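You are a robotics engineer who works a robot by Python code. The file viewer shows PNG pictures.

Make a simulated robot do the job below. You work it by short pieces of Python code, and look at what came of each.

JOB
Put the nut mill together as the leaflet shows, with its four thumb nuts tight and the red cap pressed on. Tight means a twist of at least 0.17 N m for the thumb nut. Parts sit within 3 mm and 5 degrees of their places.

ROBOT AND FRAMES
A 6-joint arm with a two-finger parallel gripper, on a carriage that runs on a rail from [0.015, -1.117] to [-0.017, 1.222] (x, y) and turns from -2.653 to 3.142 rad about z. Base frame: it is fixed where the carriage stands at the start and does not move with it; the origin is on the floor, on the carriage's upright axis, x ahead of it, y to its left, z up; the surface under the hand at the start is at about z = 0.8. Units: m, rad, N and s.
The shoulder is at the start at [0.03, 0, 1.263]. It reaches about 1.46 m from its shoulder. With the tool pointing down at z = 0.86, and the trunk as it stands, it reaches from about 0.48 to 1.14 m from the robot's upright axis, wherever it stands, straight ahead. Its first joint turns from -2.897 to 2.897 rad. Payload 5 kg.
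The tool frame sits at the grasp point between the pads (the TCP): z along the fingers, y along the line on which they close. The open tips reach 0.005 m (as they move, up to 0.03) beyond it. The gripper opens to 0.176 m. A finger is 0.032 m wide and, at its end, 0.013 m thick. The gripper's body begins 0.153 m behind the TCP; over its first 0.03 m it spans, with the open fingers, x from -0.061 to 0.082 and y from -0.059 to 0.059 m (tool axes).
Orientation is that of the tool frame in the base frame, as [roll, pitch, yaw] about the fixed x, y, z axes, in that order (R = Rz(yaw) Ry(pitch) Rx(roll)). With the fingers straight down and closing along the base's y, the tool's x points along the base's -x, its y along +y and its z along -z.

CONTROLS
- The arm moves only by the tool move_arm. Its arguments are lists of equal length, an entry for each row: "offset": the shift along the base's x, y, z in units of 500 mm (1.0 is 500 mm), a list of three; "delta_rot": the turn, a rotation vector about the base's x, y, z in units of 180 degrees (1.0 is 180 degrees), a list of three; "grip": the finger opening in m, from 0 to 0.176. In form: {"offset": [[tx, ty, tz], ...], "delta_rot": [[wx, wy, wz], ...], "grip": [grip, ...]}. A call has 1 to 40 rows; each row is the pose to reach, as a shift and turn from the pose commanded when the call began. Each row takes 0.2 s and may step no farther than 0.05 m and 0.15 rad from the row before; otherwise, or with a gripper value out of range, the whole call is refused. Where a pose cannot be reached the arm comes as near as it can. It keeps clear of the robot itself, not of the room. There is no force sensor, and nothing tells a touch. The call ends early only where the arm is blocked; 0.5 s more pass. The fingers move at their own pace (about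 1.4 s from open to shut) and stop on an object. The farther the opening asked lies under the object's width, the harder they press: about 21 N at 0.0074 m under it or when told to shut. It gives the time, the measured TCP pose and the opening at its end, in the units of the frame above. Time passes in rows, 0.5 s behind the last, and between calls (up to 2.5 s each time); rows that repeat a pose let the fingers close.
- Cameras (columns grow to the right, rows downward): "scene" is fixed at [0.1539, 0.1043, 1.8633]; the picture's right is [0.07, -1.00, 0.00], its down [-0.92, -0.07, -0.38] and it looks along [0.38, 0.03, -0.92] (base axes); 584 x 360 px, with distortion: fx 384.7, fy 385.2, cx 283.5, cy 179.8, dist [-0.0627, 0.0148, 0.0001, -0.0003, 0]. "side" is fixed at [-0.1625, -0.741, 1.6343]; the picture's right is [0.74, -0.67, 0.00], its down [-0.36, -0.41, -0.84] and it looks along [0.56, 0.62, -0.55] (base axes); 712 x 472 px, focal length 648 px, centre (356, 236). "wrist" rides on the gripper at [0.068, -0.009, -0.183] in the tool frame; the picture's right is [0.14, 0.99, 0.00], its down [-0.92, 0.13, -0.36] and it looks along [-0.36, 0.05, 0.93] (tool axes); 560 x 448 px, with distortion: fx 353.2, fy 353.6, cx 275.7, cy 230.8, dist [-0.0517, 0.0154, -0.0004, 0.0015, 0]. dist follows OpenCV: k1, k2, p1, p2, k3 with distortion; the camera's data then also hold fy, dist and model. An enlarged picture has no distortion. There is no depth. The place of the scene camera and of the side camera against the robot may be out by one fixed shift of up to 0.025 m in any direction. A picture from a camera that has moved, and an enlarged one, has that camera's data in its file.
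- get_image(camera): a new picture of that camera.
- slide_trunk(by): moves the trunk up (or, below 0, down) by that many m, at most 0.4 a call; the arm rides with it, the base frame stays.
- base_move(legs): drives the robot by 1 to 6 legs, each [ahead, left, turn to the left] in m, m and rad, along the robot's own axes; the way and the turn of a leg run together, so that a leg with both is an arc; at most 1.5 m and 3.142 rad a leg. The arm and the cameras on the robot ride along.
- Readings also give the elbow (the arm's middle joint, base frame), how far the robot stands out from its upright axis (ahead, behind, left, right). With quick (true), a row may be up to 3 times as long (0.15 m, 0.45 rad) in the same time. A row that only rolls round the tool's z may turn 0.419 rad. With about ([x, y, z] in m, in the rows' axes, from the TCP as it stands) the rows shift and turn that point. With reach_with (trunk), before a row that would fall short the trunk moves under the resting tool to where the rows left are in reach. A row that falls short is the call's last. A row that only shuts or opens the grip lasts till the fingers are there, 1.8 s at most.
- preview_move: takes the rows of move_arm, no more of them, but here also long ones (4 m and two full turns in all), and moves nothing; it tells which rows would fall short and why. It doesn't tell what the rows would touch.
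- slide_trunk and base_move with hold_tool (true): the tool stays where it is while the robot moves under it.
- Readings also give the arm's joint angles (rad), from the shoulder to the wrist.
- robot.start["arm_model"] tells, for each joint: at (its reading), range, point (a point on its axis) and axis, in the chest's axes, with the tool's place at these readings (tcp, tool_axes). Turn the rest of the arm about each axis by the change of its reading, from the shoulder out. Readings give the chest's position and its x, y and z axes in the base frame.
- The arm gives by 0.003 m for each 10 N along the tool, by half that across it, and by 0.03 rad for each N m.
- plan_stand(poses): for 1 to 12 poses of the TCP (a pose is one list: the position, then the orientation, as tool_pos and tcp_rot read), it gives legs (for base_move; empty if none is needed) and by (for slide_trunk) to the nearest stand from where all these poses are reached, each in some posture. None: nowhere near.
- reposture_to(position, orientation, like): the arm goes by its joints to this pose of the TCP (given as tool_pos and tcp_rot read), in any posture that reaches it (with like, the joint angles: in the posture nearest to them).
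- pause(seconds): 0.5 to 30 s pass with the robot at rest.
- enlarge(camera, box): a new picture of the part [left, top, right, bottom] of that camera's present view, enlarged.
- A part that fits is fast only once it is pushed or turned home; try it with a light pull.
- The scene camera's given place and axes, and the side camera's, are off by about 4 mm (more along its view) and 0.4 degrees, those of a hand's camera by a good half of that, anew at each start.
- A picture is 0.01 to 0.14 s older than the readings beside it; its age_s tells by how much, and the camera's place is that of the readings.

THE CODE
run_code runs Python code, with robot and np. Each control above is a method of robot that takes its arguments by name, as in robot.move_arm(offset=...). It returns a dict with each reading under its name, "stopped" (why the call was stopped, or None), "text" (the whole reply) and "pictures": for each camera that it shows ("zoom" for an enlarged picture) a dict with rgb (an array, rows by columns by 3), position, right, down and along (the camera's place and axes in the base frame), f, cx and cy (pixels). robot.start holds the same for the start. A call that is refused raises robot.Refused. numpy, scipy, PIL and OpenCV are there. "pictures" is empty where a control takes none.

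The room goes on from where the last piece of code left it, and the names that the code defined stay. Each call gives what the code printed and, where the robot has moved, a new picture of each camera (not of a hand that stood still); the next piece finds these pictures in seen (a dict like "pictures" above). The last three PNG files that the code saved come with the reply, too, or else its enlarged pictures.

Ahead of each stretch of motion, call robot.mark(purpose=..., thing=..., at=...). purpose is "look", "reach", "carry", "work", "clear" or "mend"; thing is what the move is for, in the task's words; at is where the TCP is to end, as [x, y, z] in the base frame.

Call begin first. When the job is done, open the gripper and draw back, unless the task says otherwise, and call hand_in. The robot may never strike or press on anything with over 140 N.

Request:
begin()

```text
The code runs in /workdir/runs/start0.
time: 0.0
tool_pos: [0.615, -0.2957, 1.1559]
tcp_rot: [3.141, 0.001, -3.141]
opening: 0.1758
joint angles: [0.468, 0.452, 0.0, 2.011, 0.0, 0.679, -0.468]
elbow: [0.3223, -0.1457, 1.8258]
trunk travel left (down, up): [-0.23, 0.12]
robot x, y, heading: [0.0004, -0.0004, 0.002]
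stands out: [0.685, 0.247, 1.454, 1.349]
chest position: [0.0004, -0.0003, 1.2624]
chest axes: [[1.0, 0.0, 0.0], [0.0, 1.0, 0.0], [0.0, 0.0, 1.0]]
at 0 s; pictures: scene, wrist, side
```

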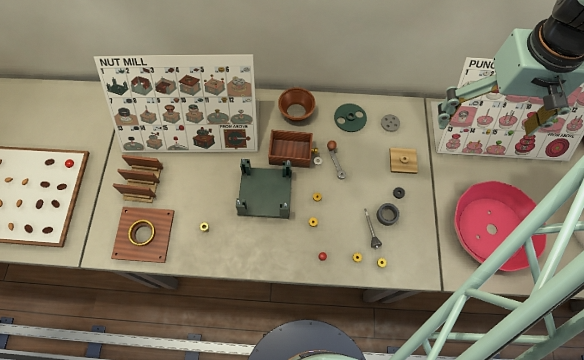

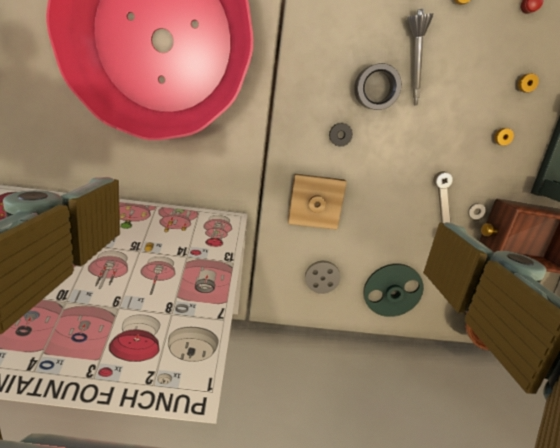

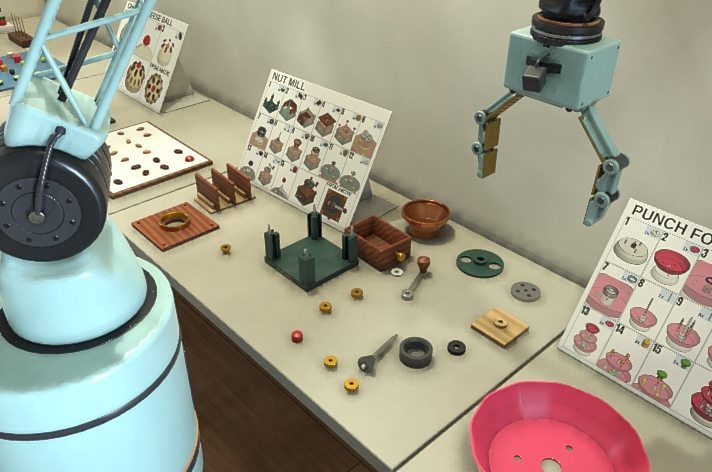

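```python
import json
print(robot.start.keys())
print({k:v for k,v in robot.start.items() if k not in ('pictures',)})
r=robot.enlarge(camera="scene", box=[90,48,265,158])
z=r['pictures']['zoom']; print(z['rgb'].shape, {k:v for k,v in z.items() if k!='rgb'})
from PIL import Image
Image.fromarray(z['rgb']).save('leaf.png')
```

```text
dict_keys(['stopped', 'text', 'time', 'tool_pos', 'tcp_rot', 'opening', 'joint angles', 'elbow', 'trunk travel left (down, up)', 'robot x, y, heading', 'stands out', 'chest position', 'chest axes', 'pictures', 'arm_model'])
{'stopped': None, 'text': 'time: 0.0\ntool_pos: [0.615, -0.2957, 1.1559]\ntcp_rot: [3.141, 0.001, -3.141]\nopening: 0.1758\njoint angles: [0.468, 0.452, 0.0, 2.011, 0.0, 0.679, -0.468]\nelbow: [0.3223, -0.1457, 1.8258]\ntrunk travel left (down, up): [-0.23, 0.12]\nrobot x, y, heading: [0.0004, -0.0004, 0.002]\nstands out: [0.685, 0.247, 1.454, 1.349]\nchest position: [0.0004, -0.0003, 1.2624]\nchest axes: [[1.0, 0.0, 0.0], [0.0, 1.0, 0.0], [0.0, 0.0, 1.0]]', 'time': 0.0, 'tool_pos': [0.615, -0.2957, 1.1559], 'tcp_rot': [3.141, 0.001, -3.141], 'opening': 0.1758, 'joint angles': [0.468, 0.452, 0.0, 2.011, 0.0, 0.679, -0.468], 'elbow': [0.3223, -0.1457, 1.8258], 'trunk travel left (down, up)': [-0.23, 0.12], 'robot x, y, heading': [0.0004, -0.0004, 0.002], 'stands out': [0.685, 0.247, 1.454, 1.349], 'chest position': [0.0004, -0.0003, 1.2624], 'chest axes': [[1.0, 0.0, 0.0], [0.0, 1.0, 0.0], [0.0, 0.0, 1.0]], 'arm_model': {'at': [0.46827, 0.45169, 0.0, 2.0101, -0.00017, 0.67963, -0.4681], 'range': [[-2.86234, 2.86234], [-1.46608, 2.05949], [0.0, 0.0], [0.03491, 2.56563], [-2.86234, 2.86234], [-2.00713, 2.00713], [-3.00197, 3.00197]], 'point': [[0.03, 0.0, -0.178], [0.03, 0.0, 0.0], [0.1059, -0.0384, 0.1753], [0.3192, -0.1463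, 0.5648], [0.4349, -0.2048, 0.476], [0.6143, -0.2955, 0.2272], [0.6143, -0.2955, 0.1572]], 'axis': [[0.0, 0.0, -1.0], [0.4513, 0.8924, 0.0], [0.0, 0.0, 0.0], [0.4513, 0.8924, 0.0], [0.5609, -0.2837, -0.7778], [0.4512, 0.8924, -0.0001], [0.0, -0.0001, -1.0]], 'slides': [False, False, False, False, False, False, False], 'tcp': [0.6143, -0.2955, -0.1058], 'tool_axes': [[-1.0, 0.0, 0.0], [0.0, 1.0, -0.0001], [0.0, -0.0001, -1.0]]}}
(359, 584, 3) {'position': array([0.1539, 0.1043, 1.8633]), 'right': array([ 0.0735, -0.9973,  0.    ]), 'down': array([-0.9207, -0.0678, -0.3842]), 'along': array([ 0.3832,  0.0282, -0.9232]), 'f': 1225.2, 'cx': 636.3, 'cy': 428.6, 'age_s': 0.098}
at 0 s; pictures: leaf.png
```

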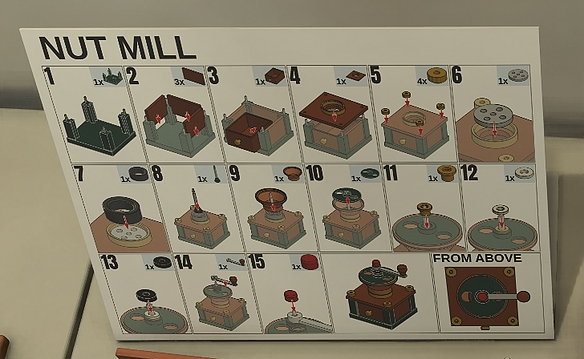

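```python
def zoom(cam, box, name, up=2):
    r=robot.enlarge(camera=cam, box=list(box))
    z=r['pictures']['zoom']
    im=Image.fromarray(z['rgb'])
    if up!=1: im=im.resize((im.width*up,im.height*up),Image.LANCZOS)
    im.save(name)
    return z
z=zoom('scene',[98,62,182,112],'a.png')
z=zoom('scene',[175,62,259,112],'b.png')
z=zoom('scene',[104,92,188,152],'c.png')
```

```text
at 0 s; pictures: a.png, b.png, c.png
```

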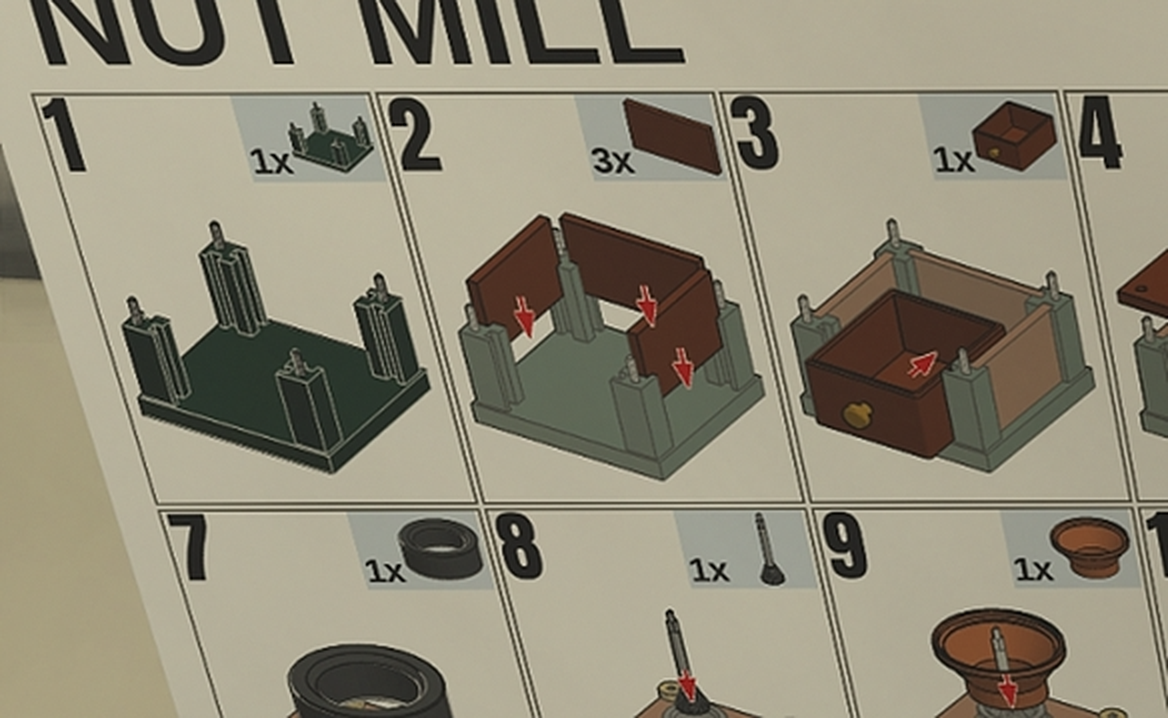

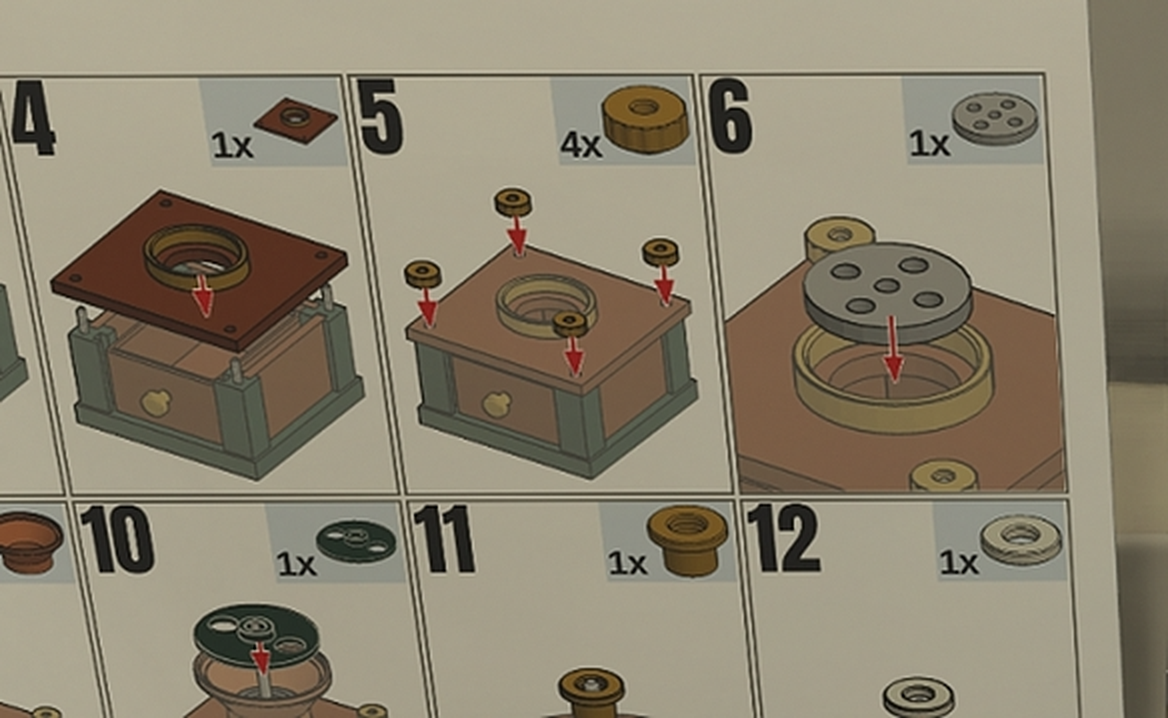

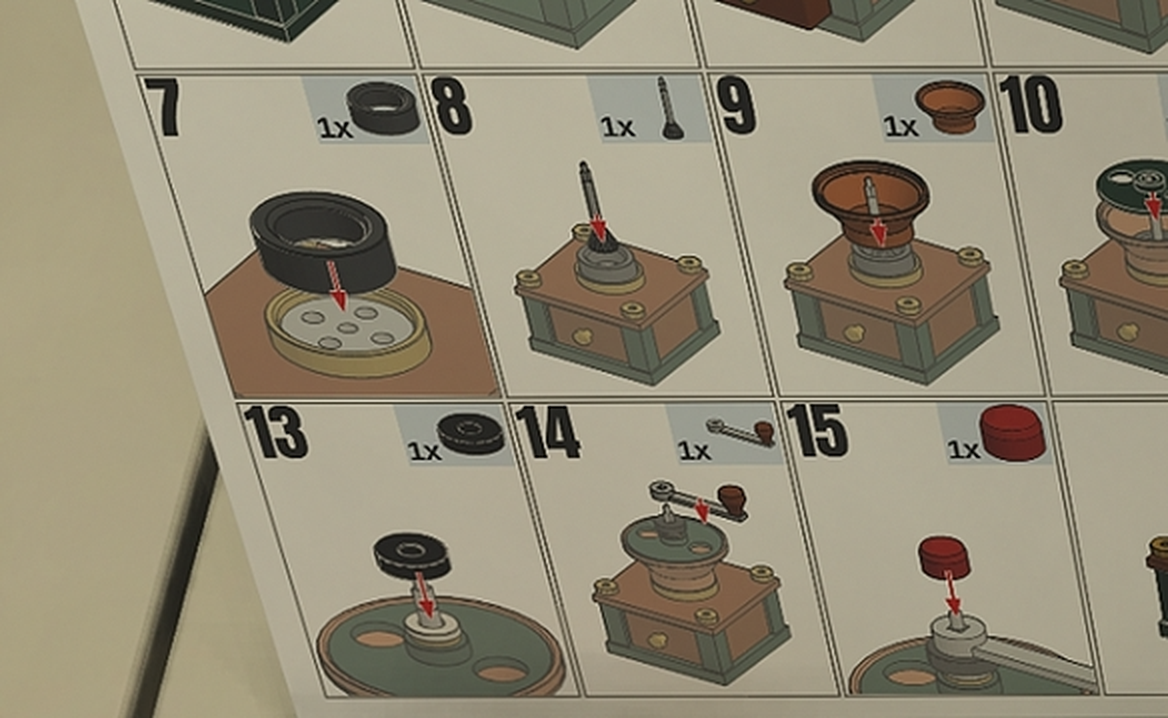

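```python
z=zoom('scene',[175,92,262,152],'a.png')
z=zoom('side',[235,65,395,225],'b.png')
z=zoom('side',[280,160,380,228],'c.png')
```

```text
at 0 s; pictures: a.png, b.png, c.png
```

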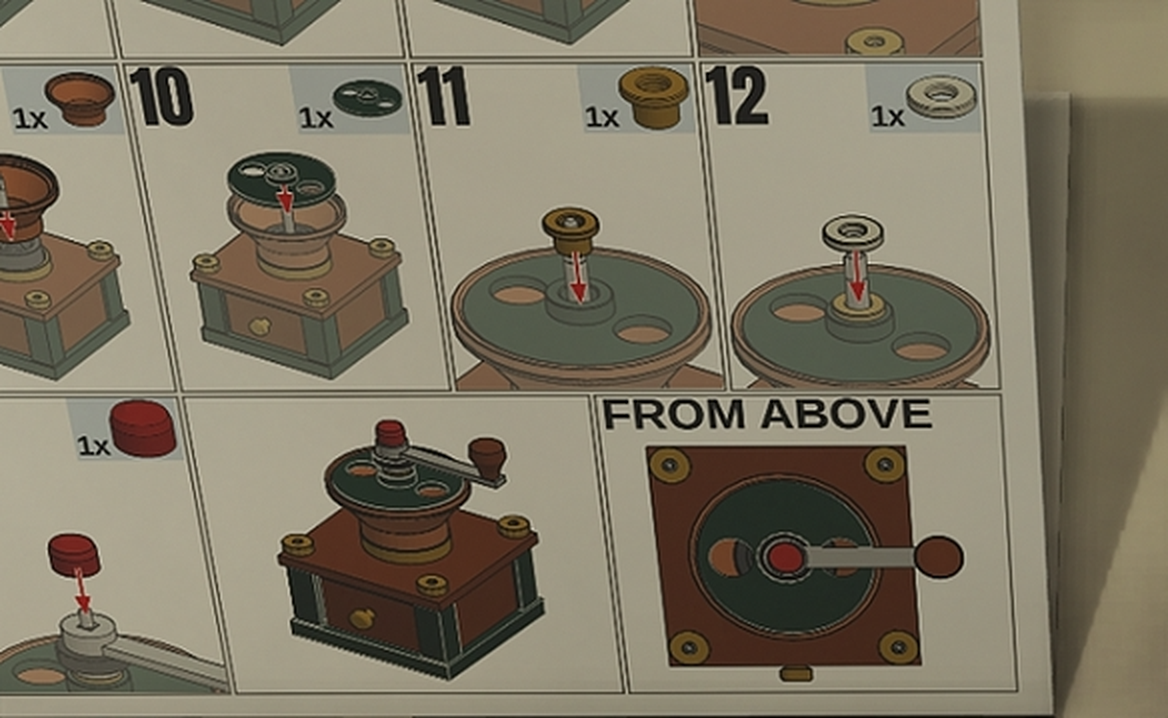

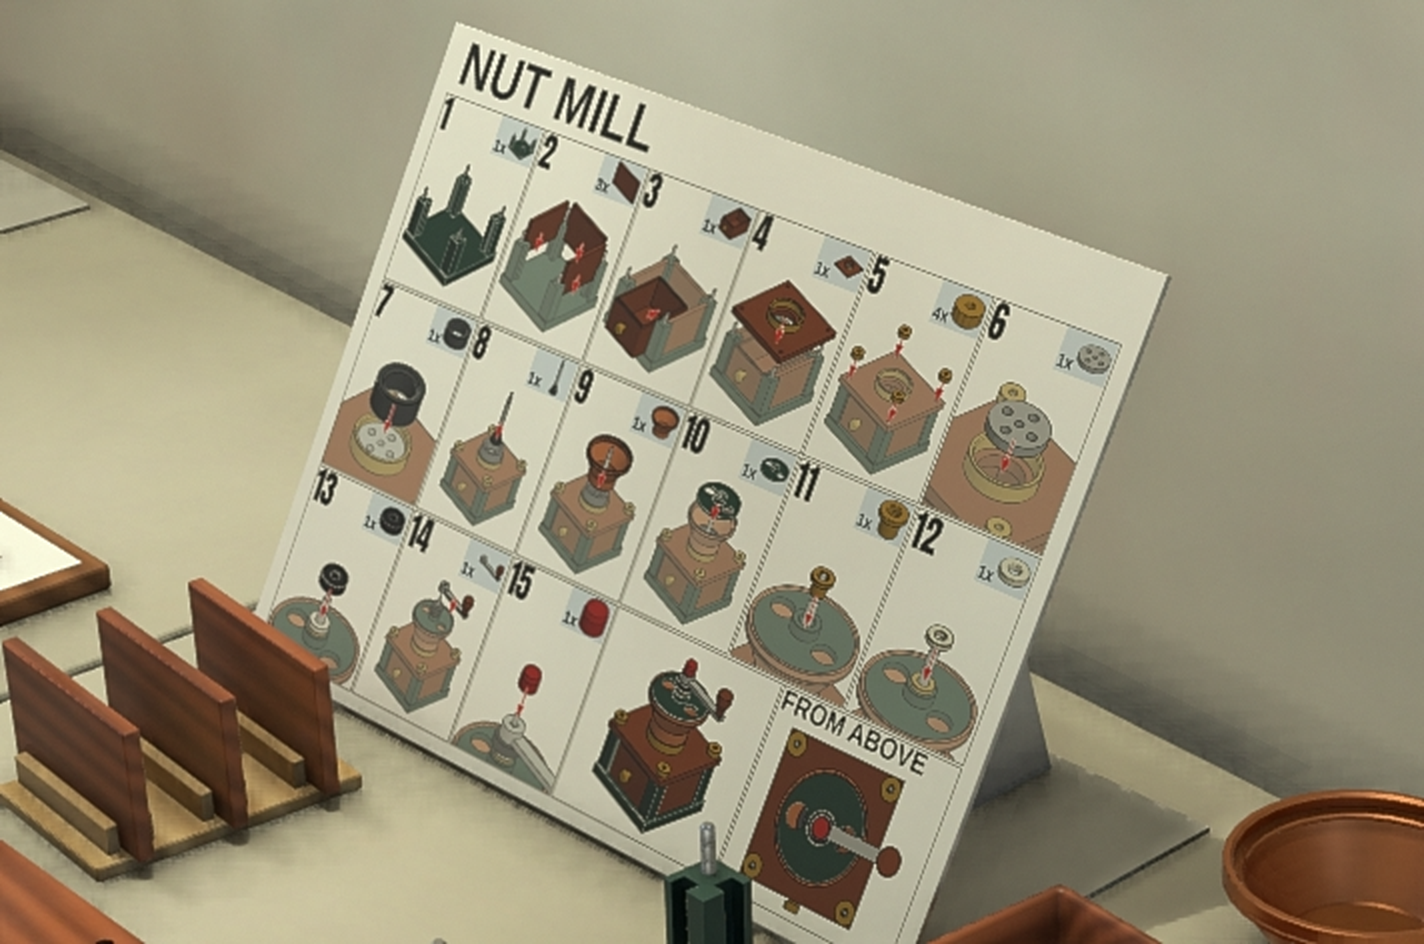

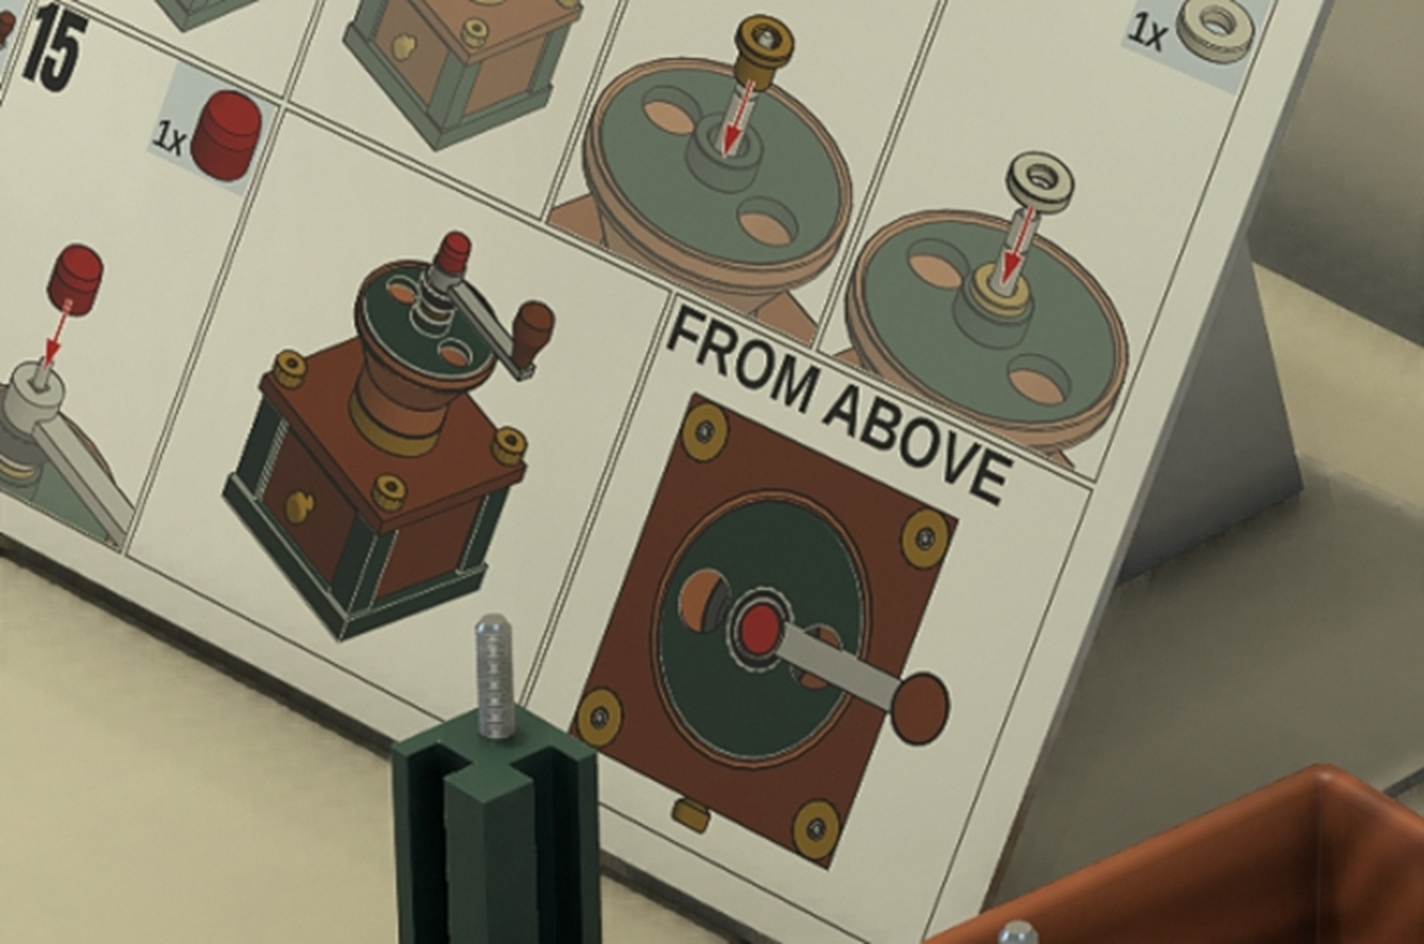

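```python
z=zoom('scene',[215,148,315,228],'a.png')
z=zoom('scene',[100,145,230,270],'b.png')
z=zoom('side',[255,200,375,295],'c.png')
```

```text
at 0 s; pictures: a.png, b.png, c.png
```

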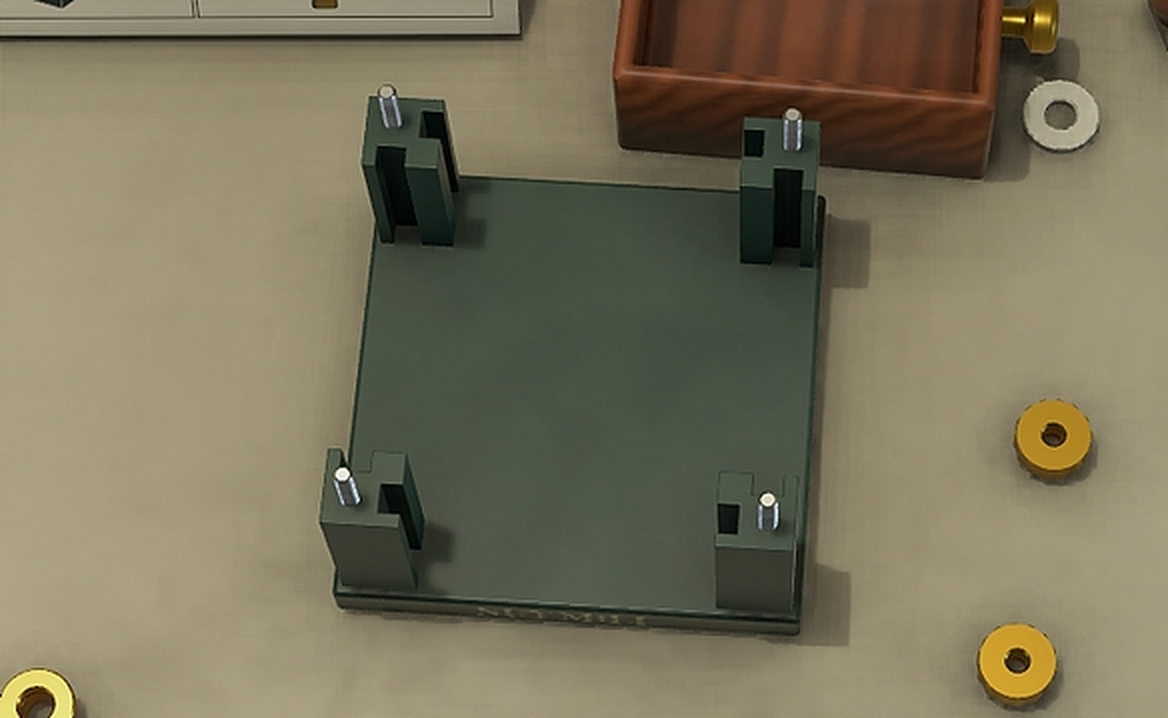

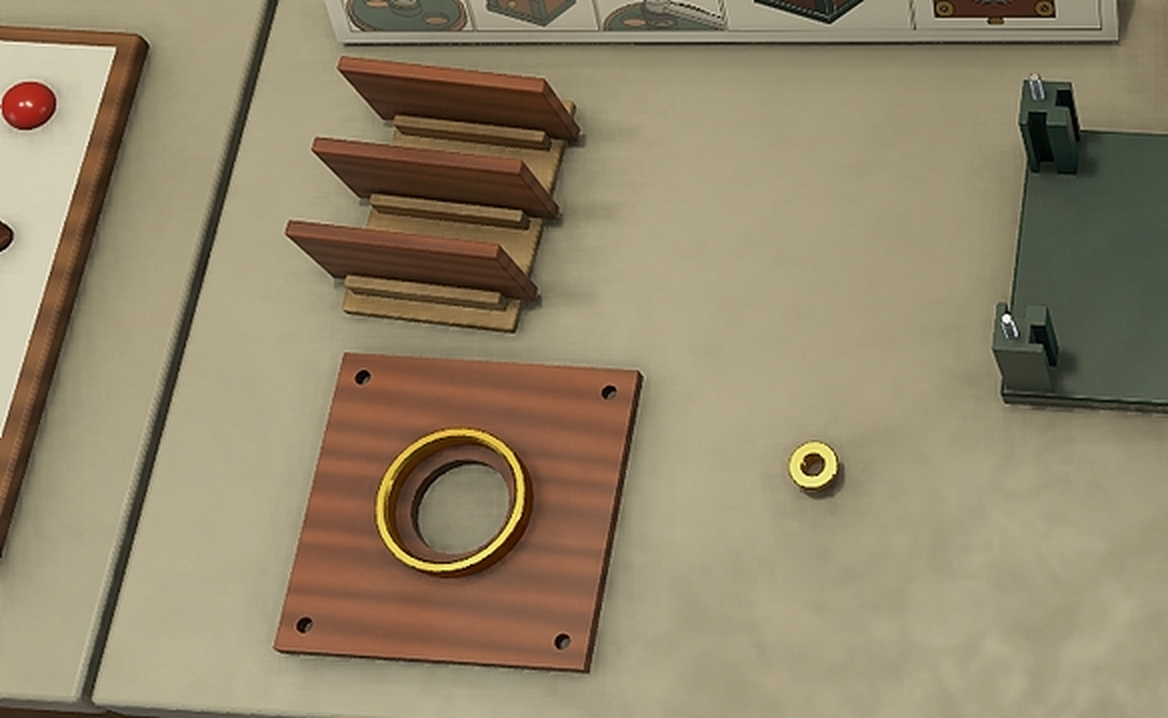

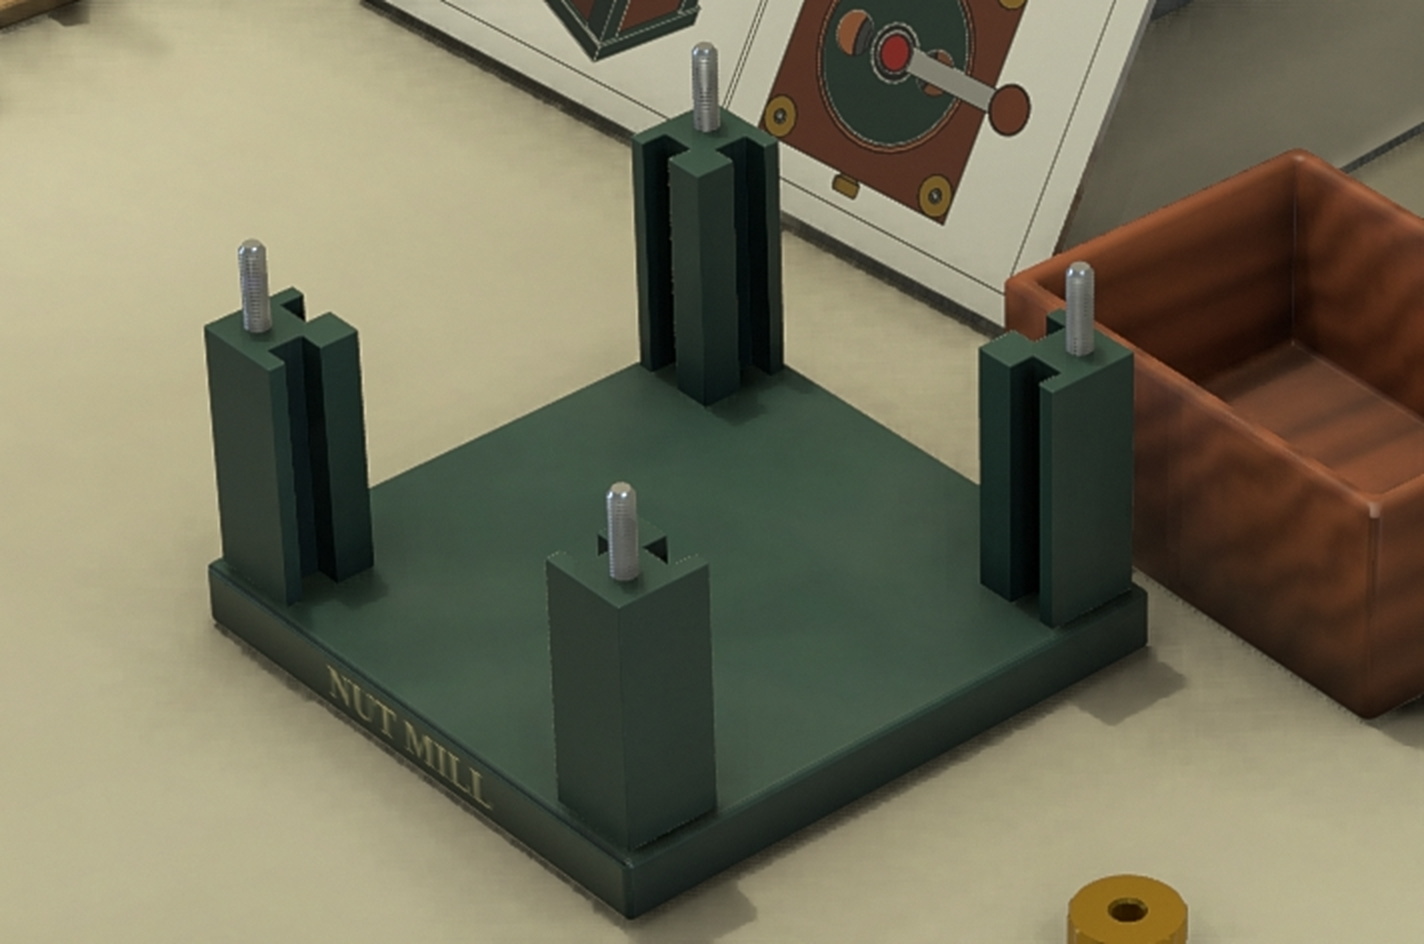

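```python
z=zoom('scene',[260,80,430,185],'a.png')
z=zoom('scene',[295,180,425,275],'b.png')
z=zoom('side',[345,190,555,320],'c.png')
```

```text
at 0 s; pictures: a.png, b.png, c.png
```

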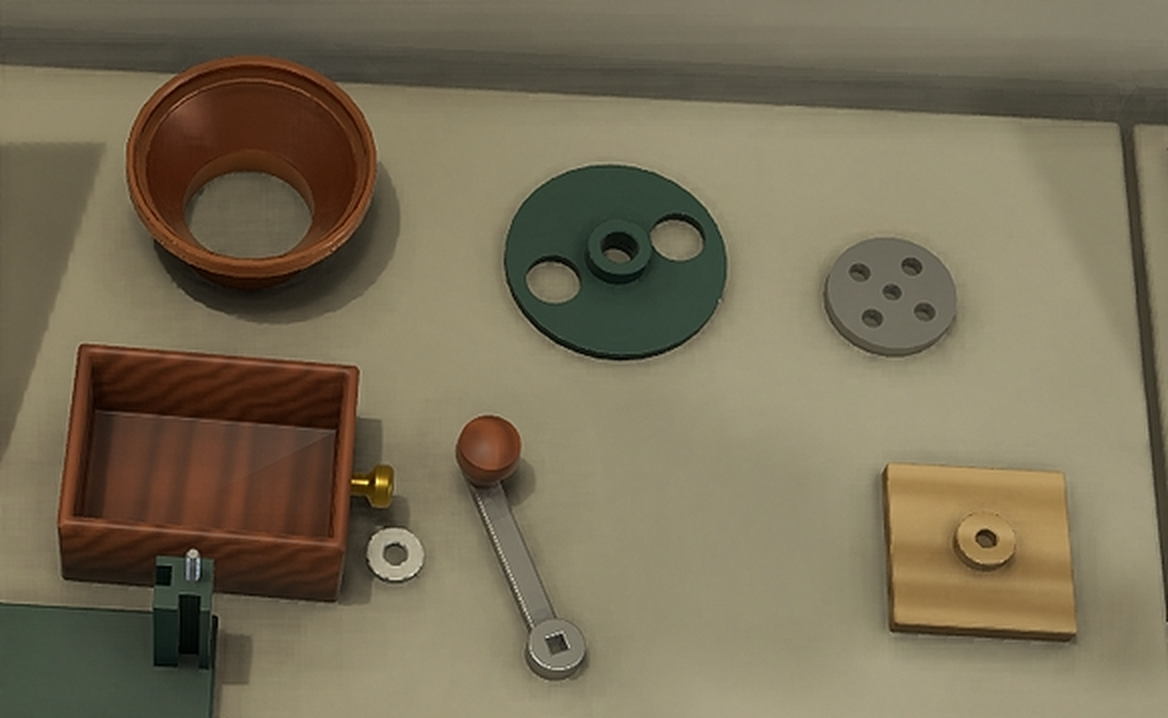

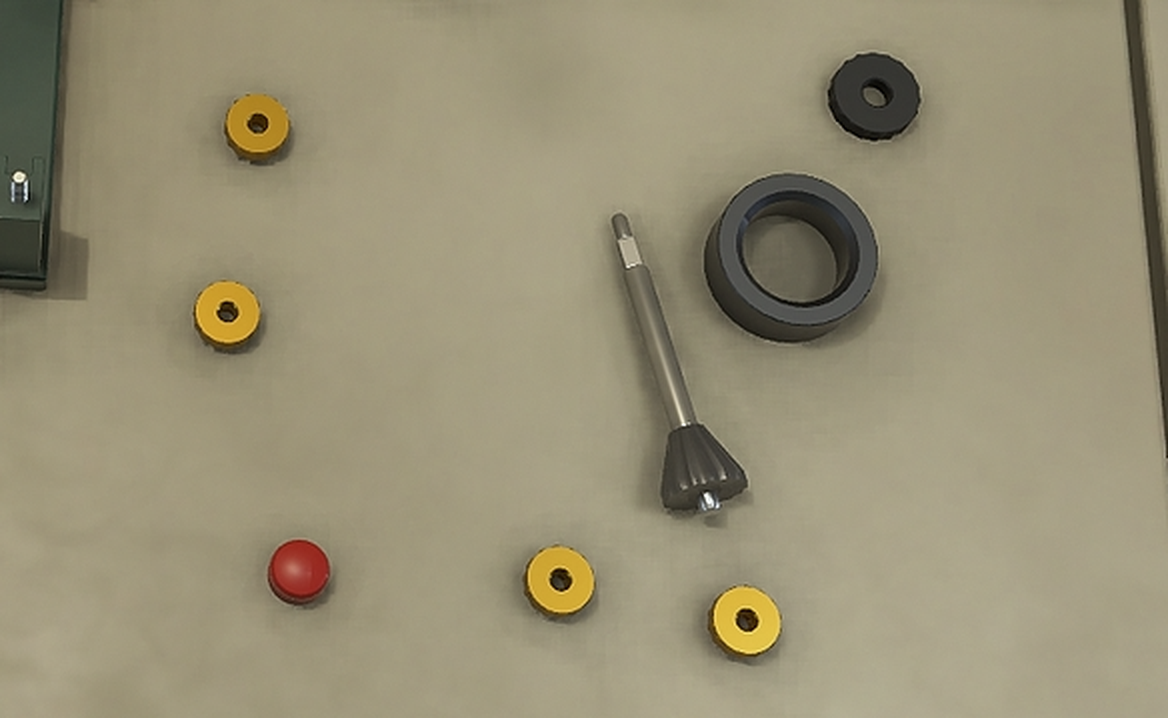

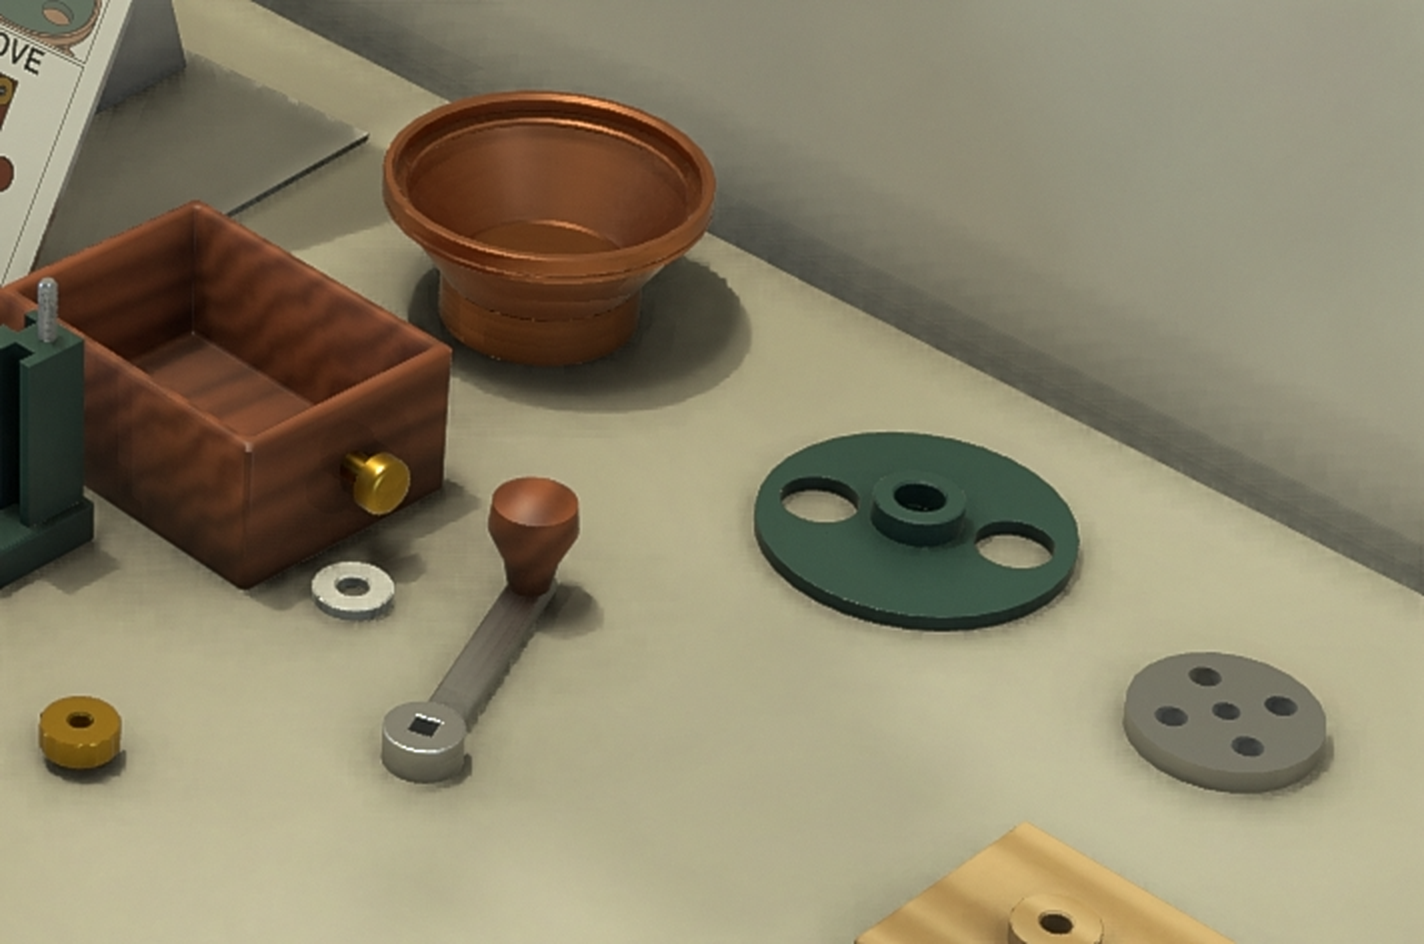

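```python
z=zoom('side',[280,275,480,405],'a.png')
z=zoom('side',[125,155,275,265],'b.png')
z=zoom('side',[440,270,560,365],'c.png')
```

```text
at 0 s; pictures: a.png, b.png, c.png
```

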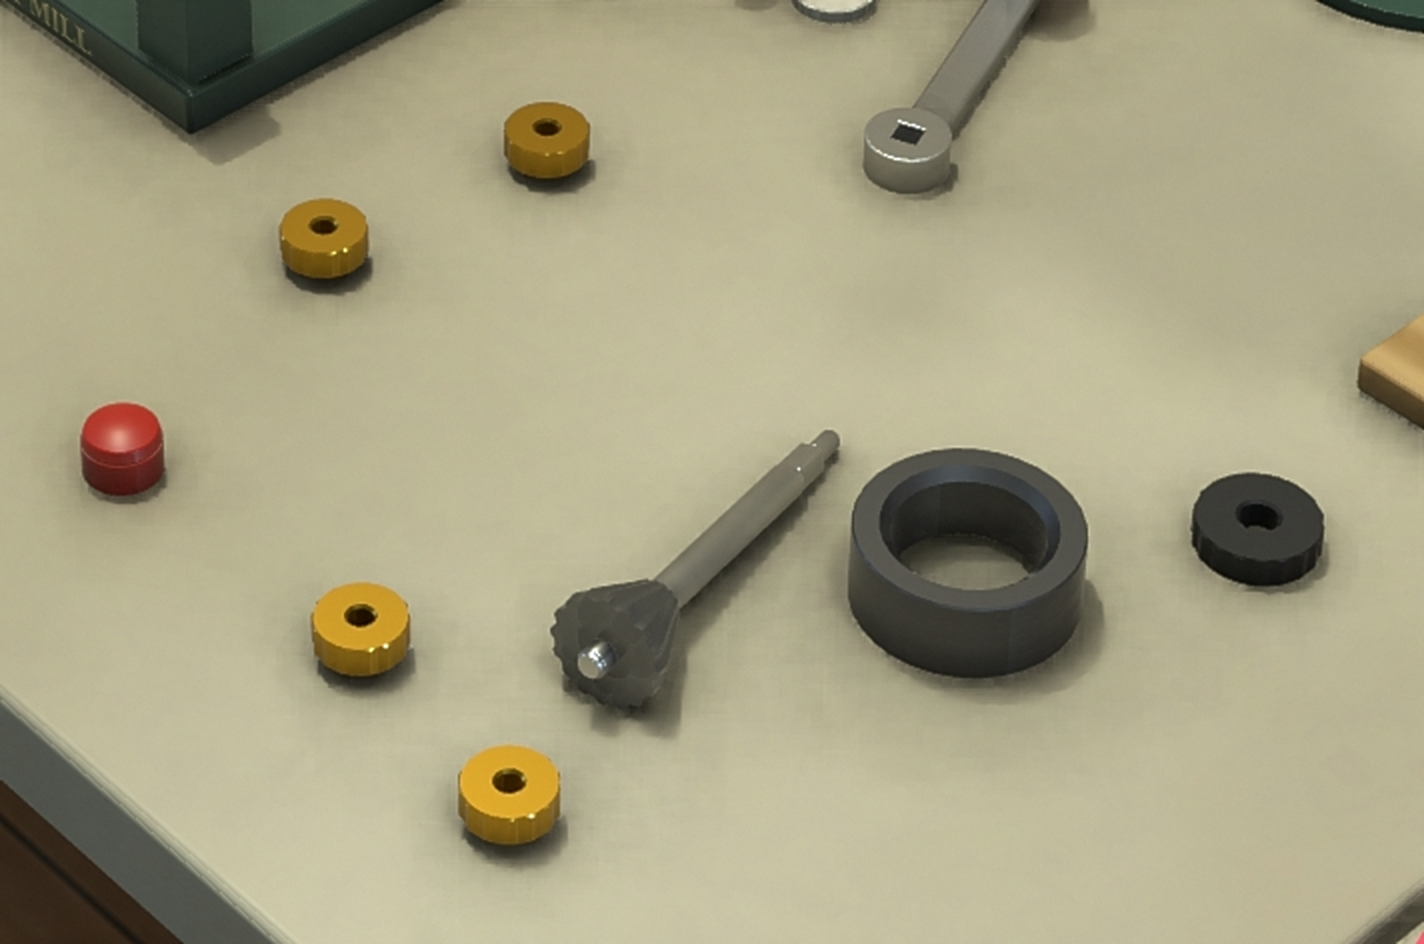

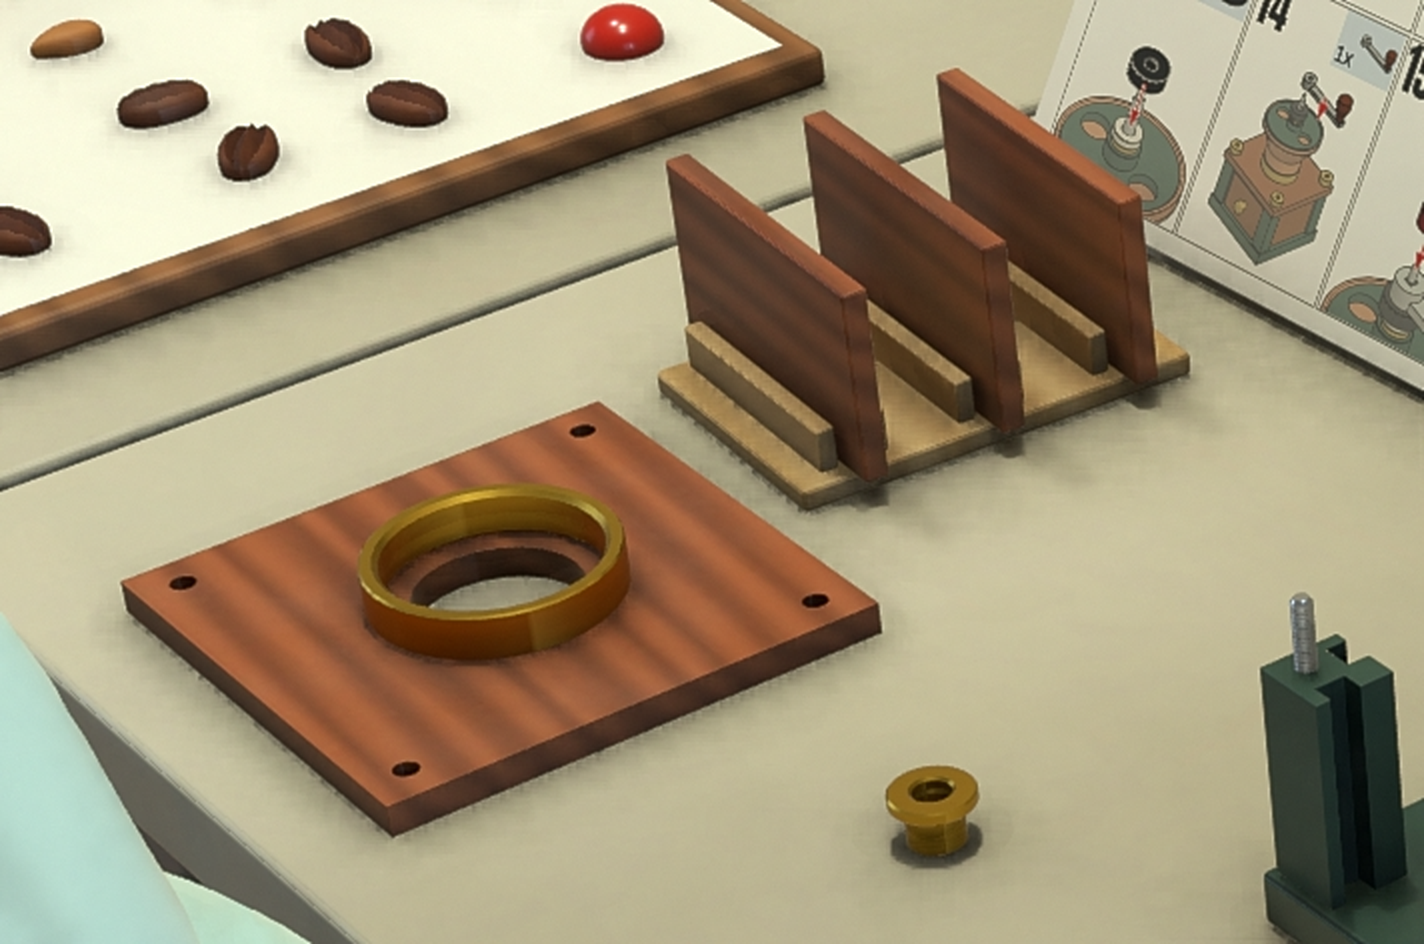

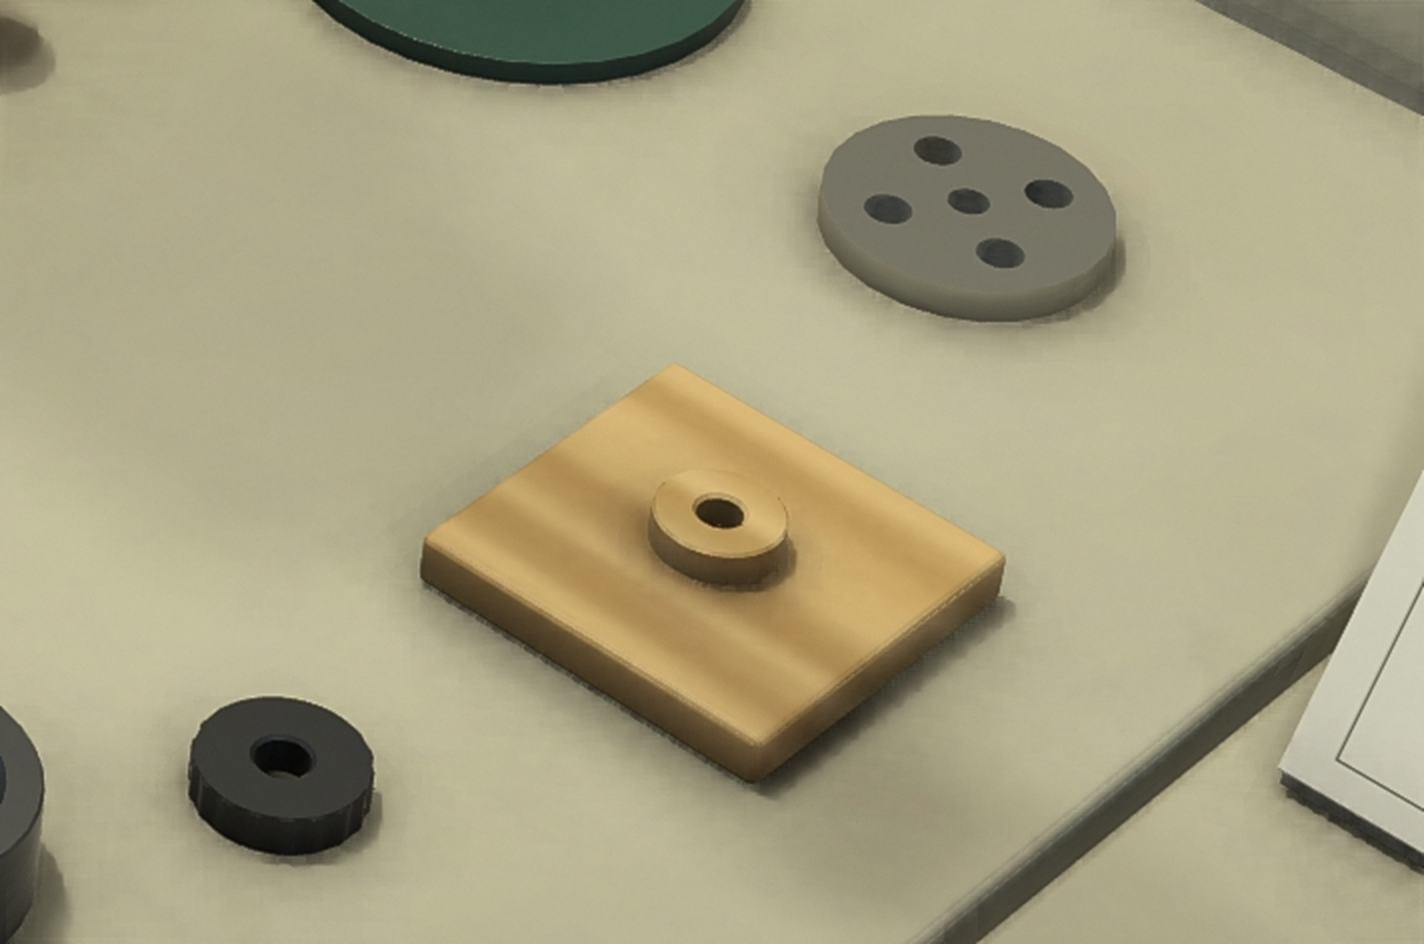

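```python
import os, cv2, pickle
print(os.getcwd())
from scipy.spatial.transform import Rotation as Rot
from scipy.optimize import least_squares
from scipy import ndimage as ndi
np.set_printoptions(precision=4, suppress=True, linewidth=160)
for k,p in robot.start['pictures'].items():
    print(k,{a:b for a,b in p.items() if a!='rgb'})
r=robot.get_image(camera='wrist'); print(r['text']); print(r.keys())
r=robot.enlarge(camera='side',box=[280,200,399,279]); print(r['text'], r.keys(), {a:b for a,b in r['pictures']['zoom'].items() if a!='rgb'})
z=zoom('wrist',[280,0,560,224],'a.png')
z=zoom('wrist',[280,150,560,374],'b.png')
print({a:b for a,b in z.items() if a!='rgb'})
```

```text
/workdir/runs/start0
scene {'position': array([0.1539, 0.1043, 1.8633]), 'right': array([ 0.0735, -0.9973,  0.    ]), 'down': array([-0.9207, -0.0678, -0.3842]), 'along': array([ 0.3832,  0.0282, -0.9232]), 'f': 384.7, 'cx': 283.5, 'cy': 179.8, 'fy': 385.2, 'dist': array([-0.0627,  0.0148,  0.0001, -0.0003,  0.    ]), 'model': 'radial', 'age_s': 0.098}
wrist {'position': array([ 0.545 , -0.3054,  1.3399]), 'right': array([-0.1389,  0.9903, -0.0009]), 'down': array([0.9231, 0.1297, 0.362 ]), 'along': array([ 0.3587,  0.0494, -0.9321]), 'f': 353.2, 'cx': 275.7, 'cy': 230.8, 'fy': 353.6, 'dist': array([-0.0517,  0.0154, -0.0004,  0.0015,  0.    ]), 'model': 'radial', 'age_s': 0.015}
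side {'position': array([-0.1625, -0.741 ,  1.6343]), 'right': array([ 0.7447, -0.6674,  0.    ]), 'down': array([-0.3648, -0.4071, -0.8373]), 'along': array([ 0.5588,  0.6236, -0.5467]), 'f': 648.4, 'cx': 356.0, 'cy': 236.0, 'age_s': 0.109}
taken
dict_keys(['stopped', 'text', 'taken', 'pictures'])
5.97 times; it has an f, cx and cy of its own dict_keys(['stopped', 'text', '5.97 times; it has an f, cx and cy of its own', 'pictures']) {'position': array([-0.1625, -0.741 ,  1.6343]), 'right': array([ 0.7447, -0.6674,  0.    ]), 'down': array([-0.3648, -0.4071, -0.8373]), 'along': array([ 0.5588,  0.6236, -0.5467]), 'f': 3874.0, 'cx': 454.6, 'cy': 215.1, 'age_s': 0.109}
{'position': array([ 0.545 , -0.3054,  1.3399]), 'right': array([-0.1389,  0.9903, -0.0009]), 'down': array([0.9231, 0.1297, 0.362 ]), 'along': array([ 0.3587,  0.0494, -0.9321]), 'f': 682.6, 'cx': -7.2, 'cy': 159.9, 'age_s': 0.015}
at 0 s; pictures: a.png, b.png
```

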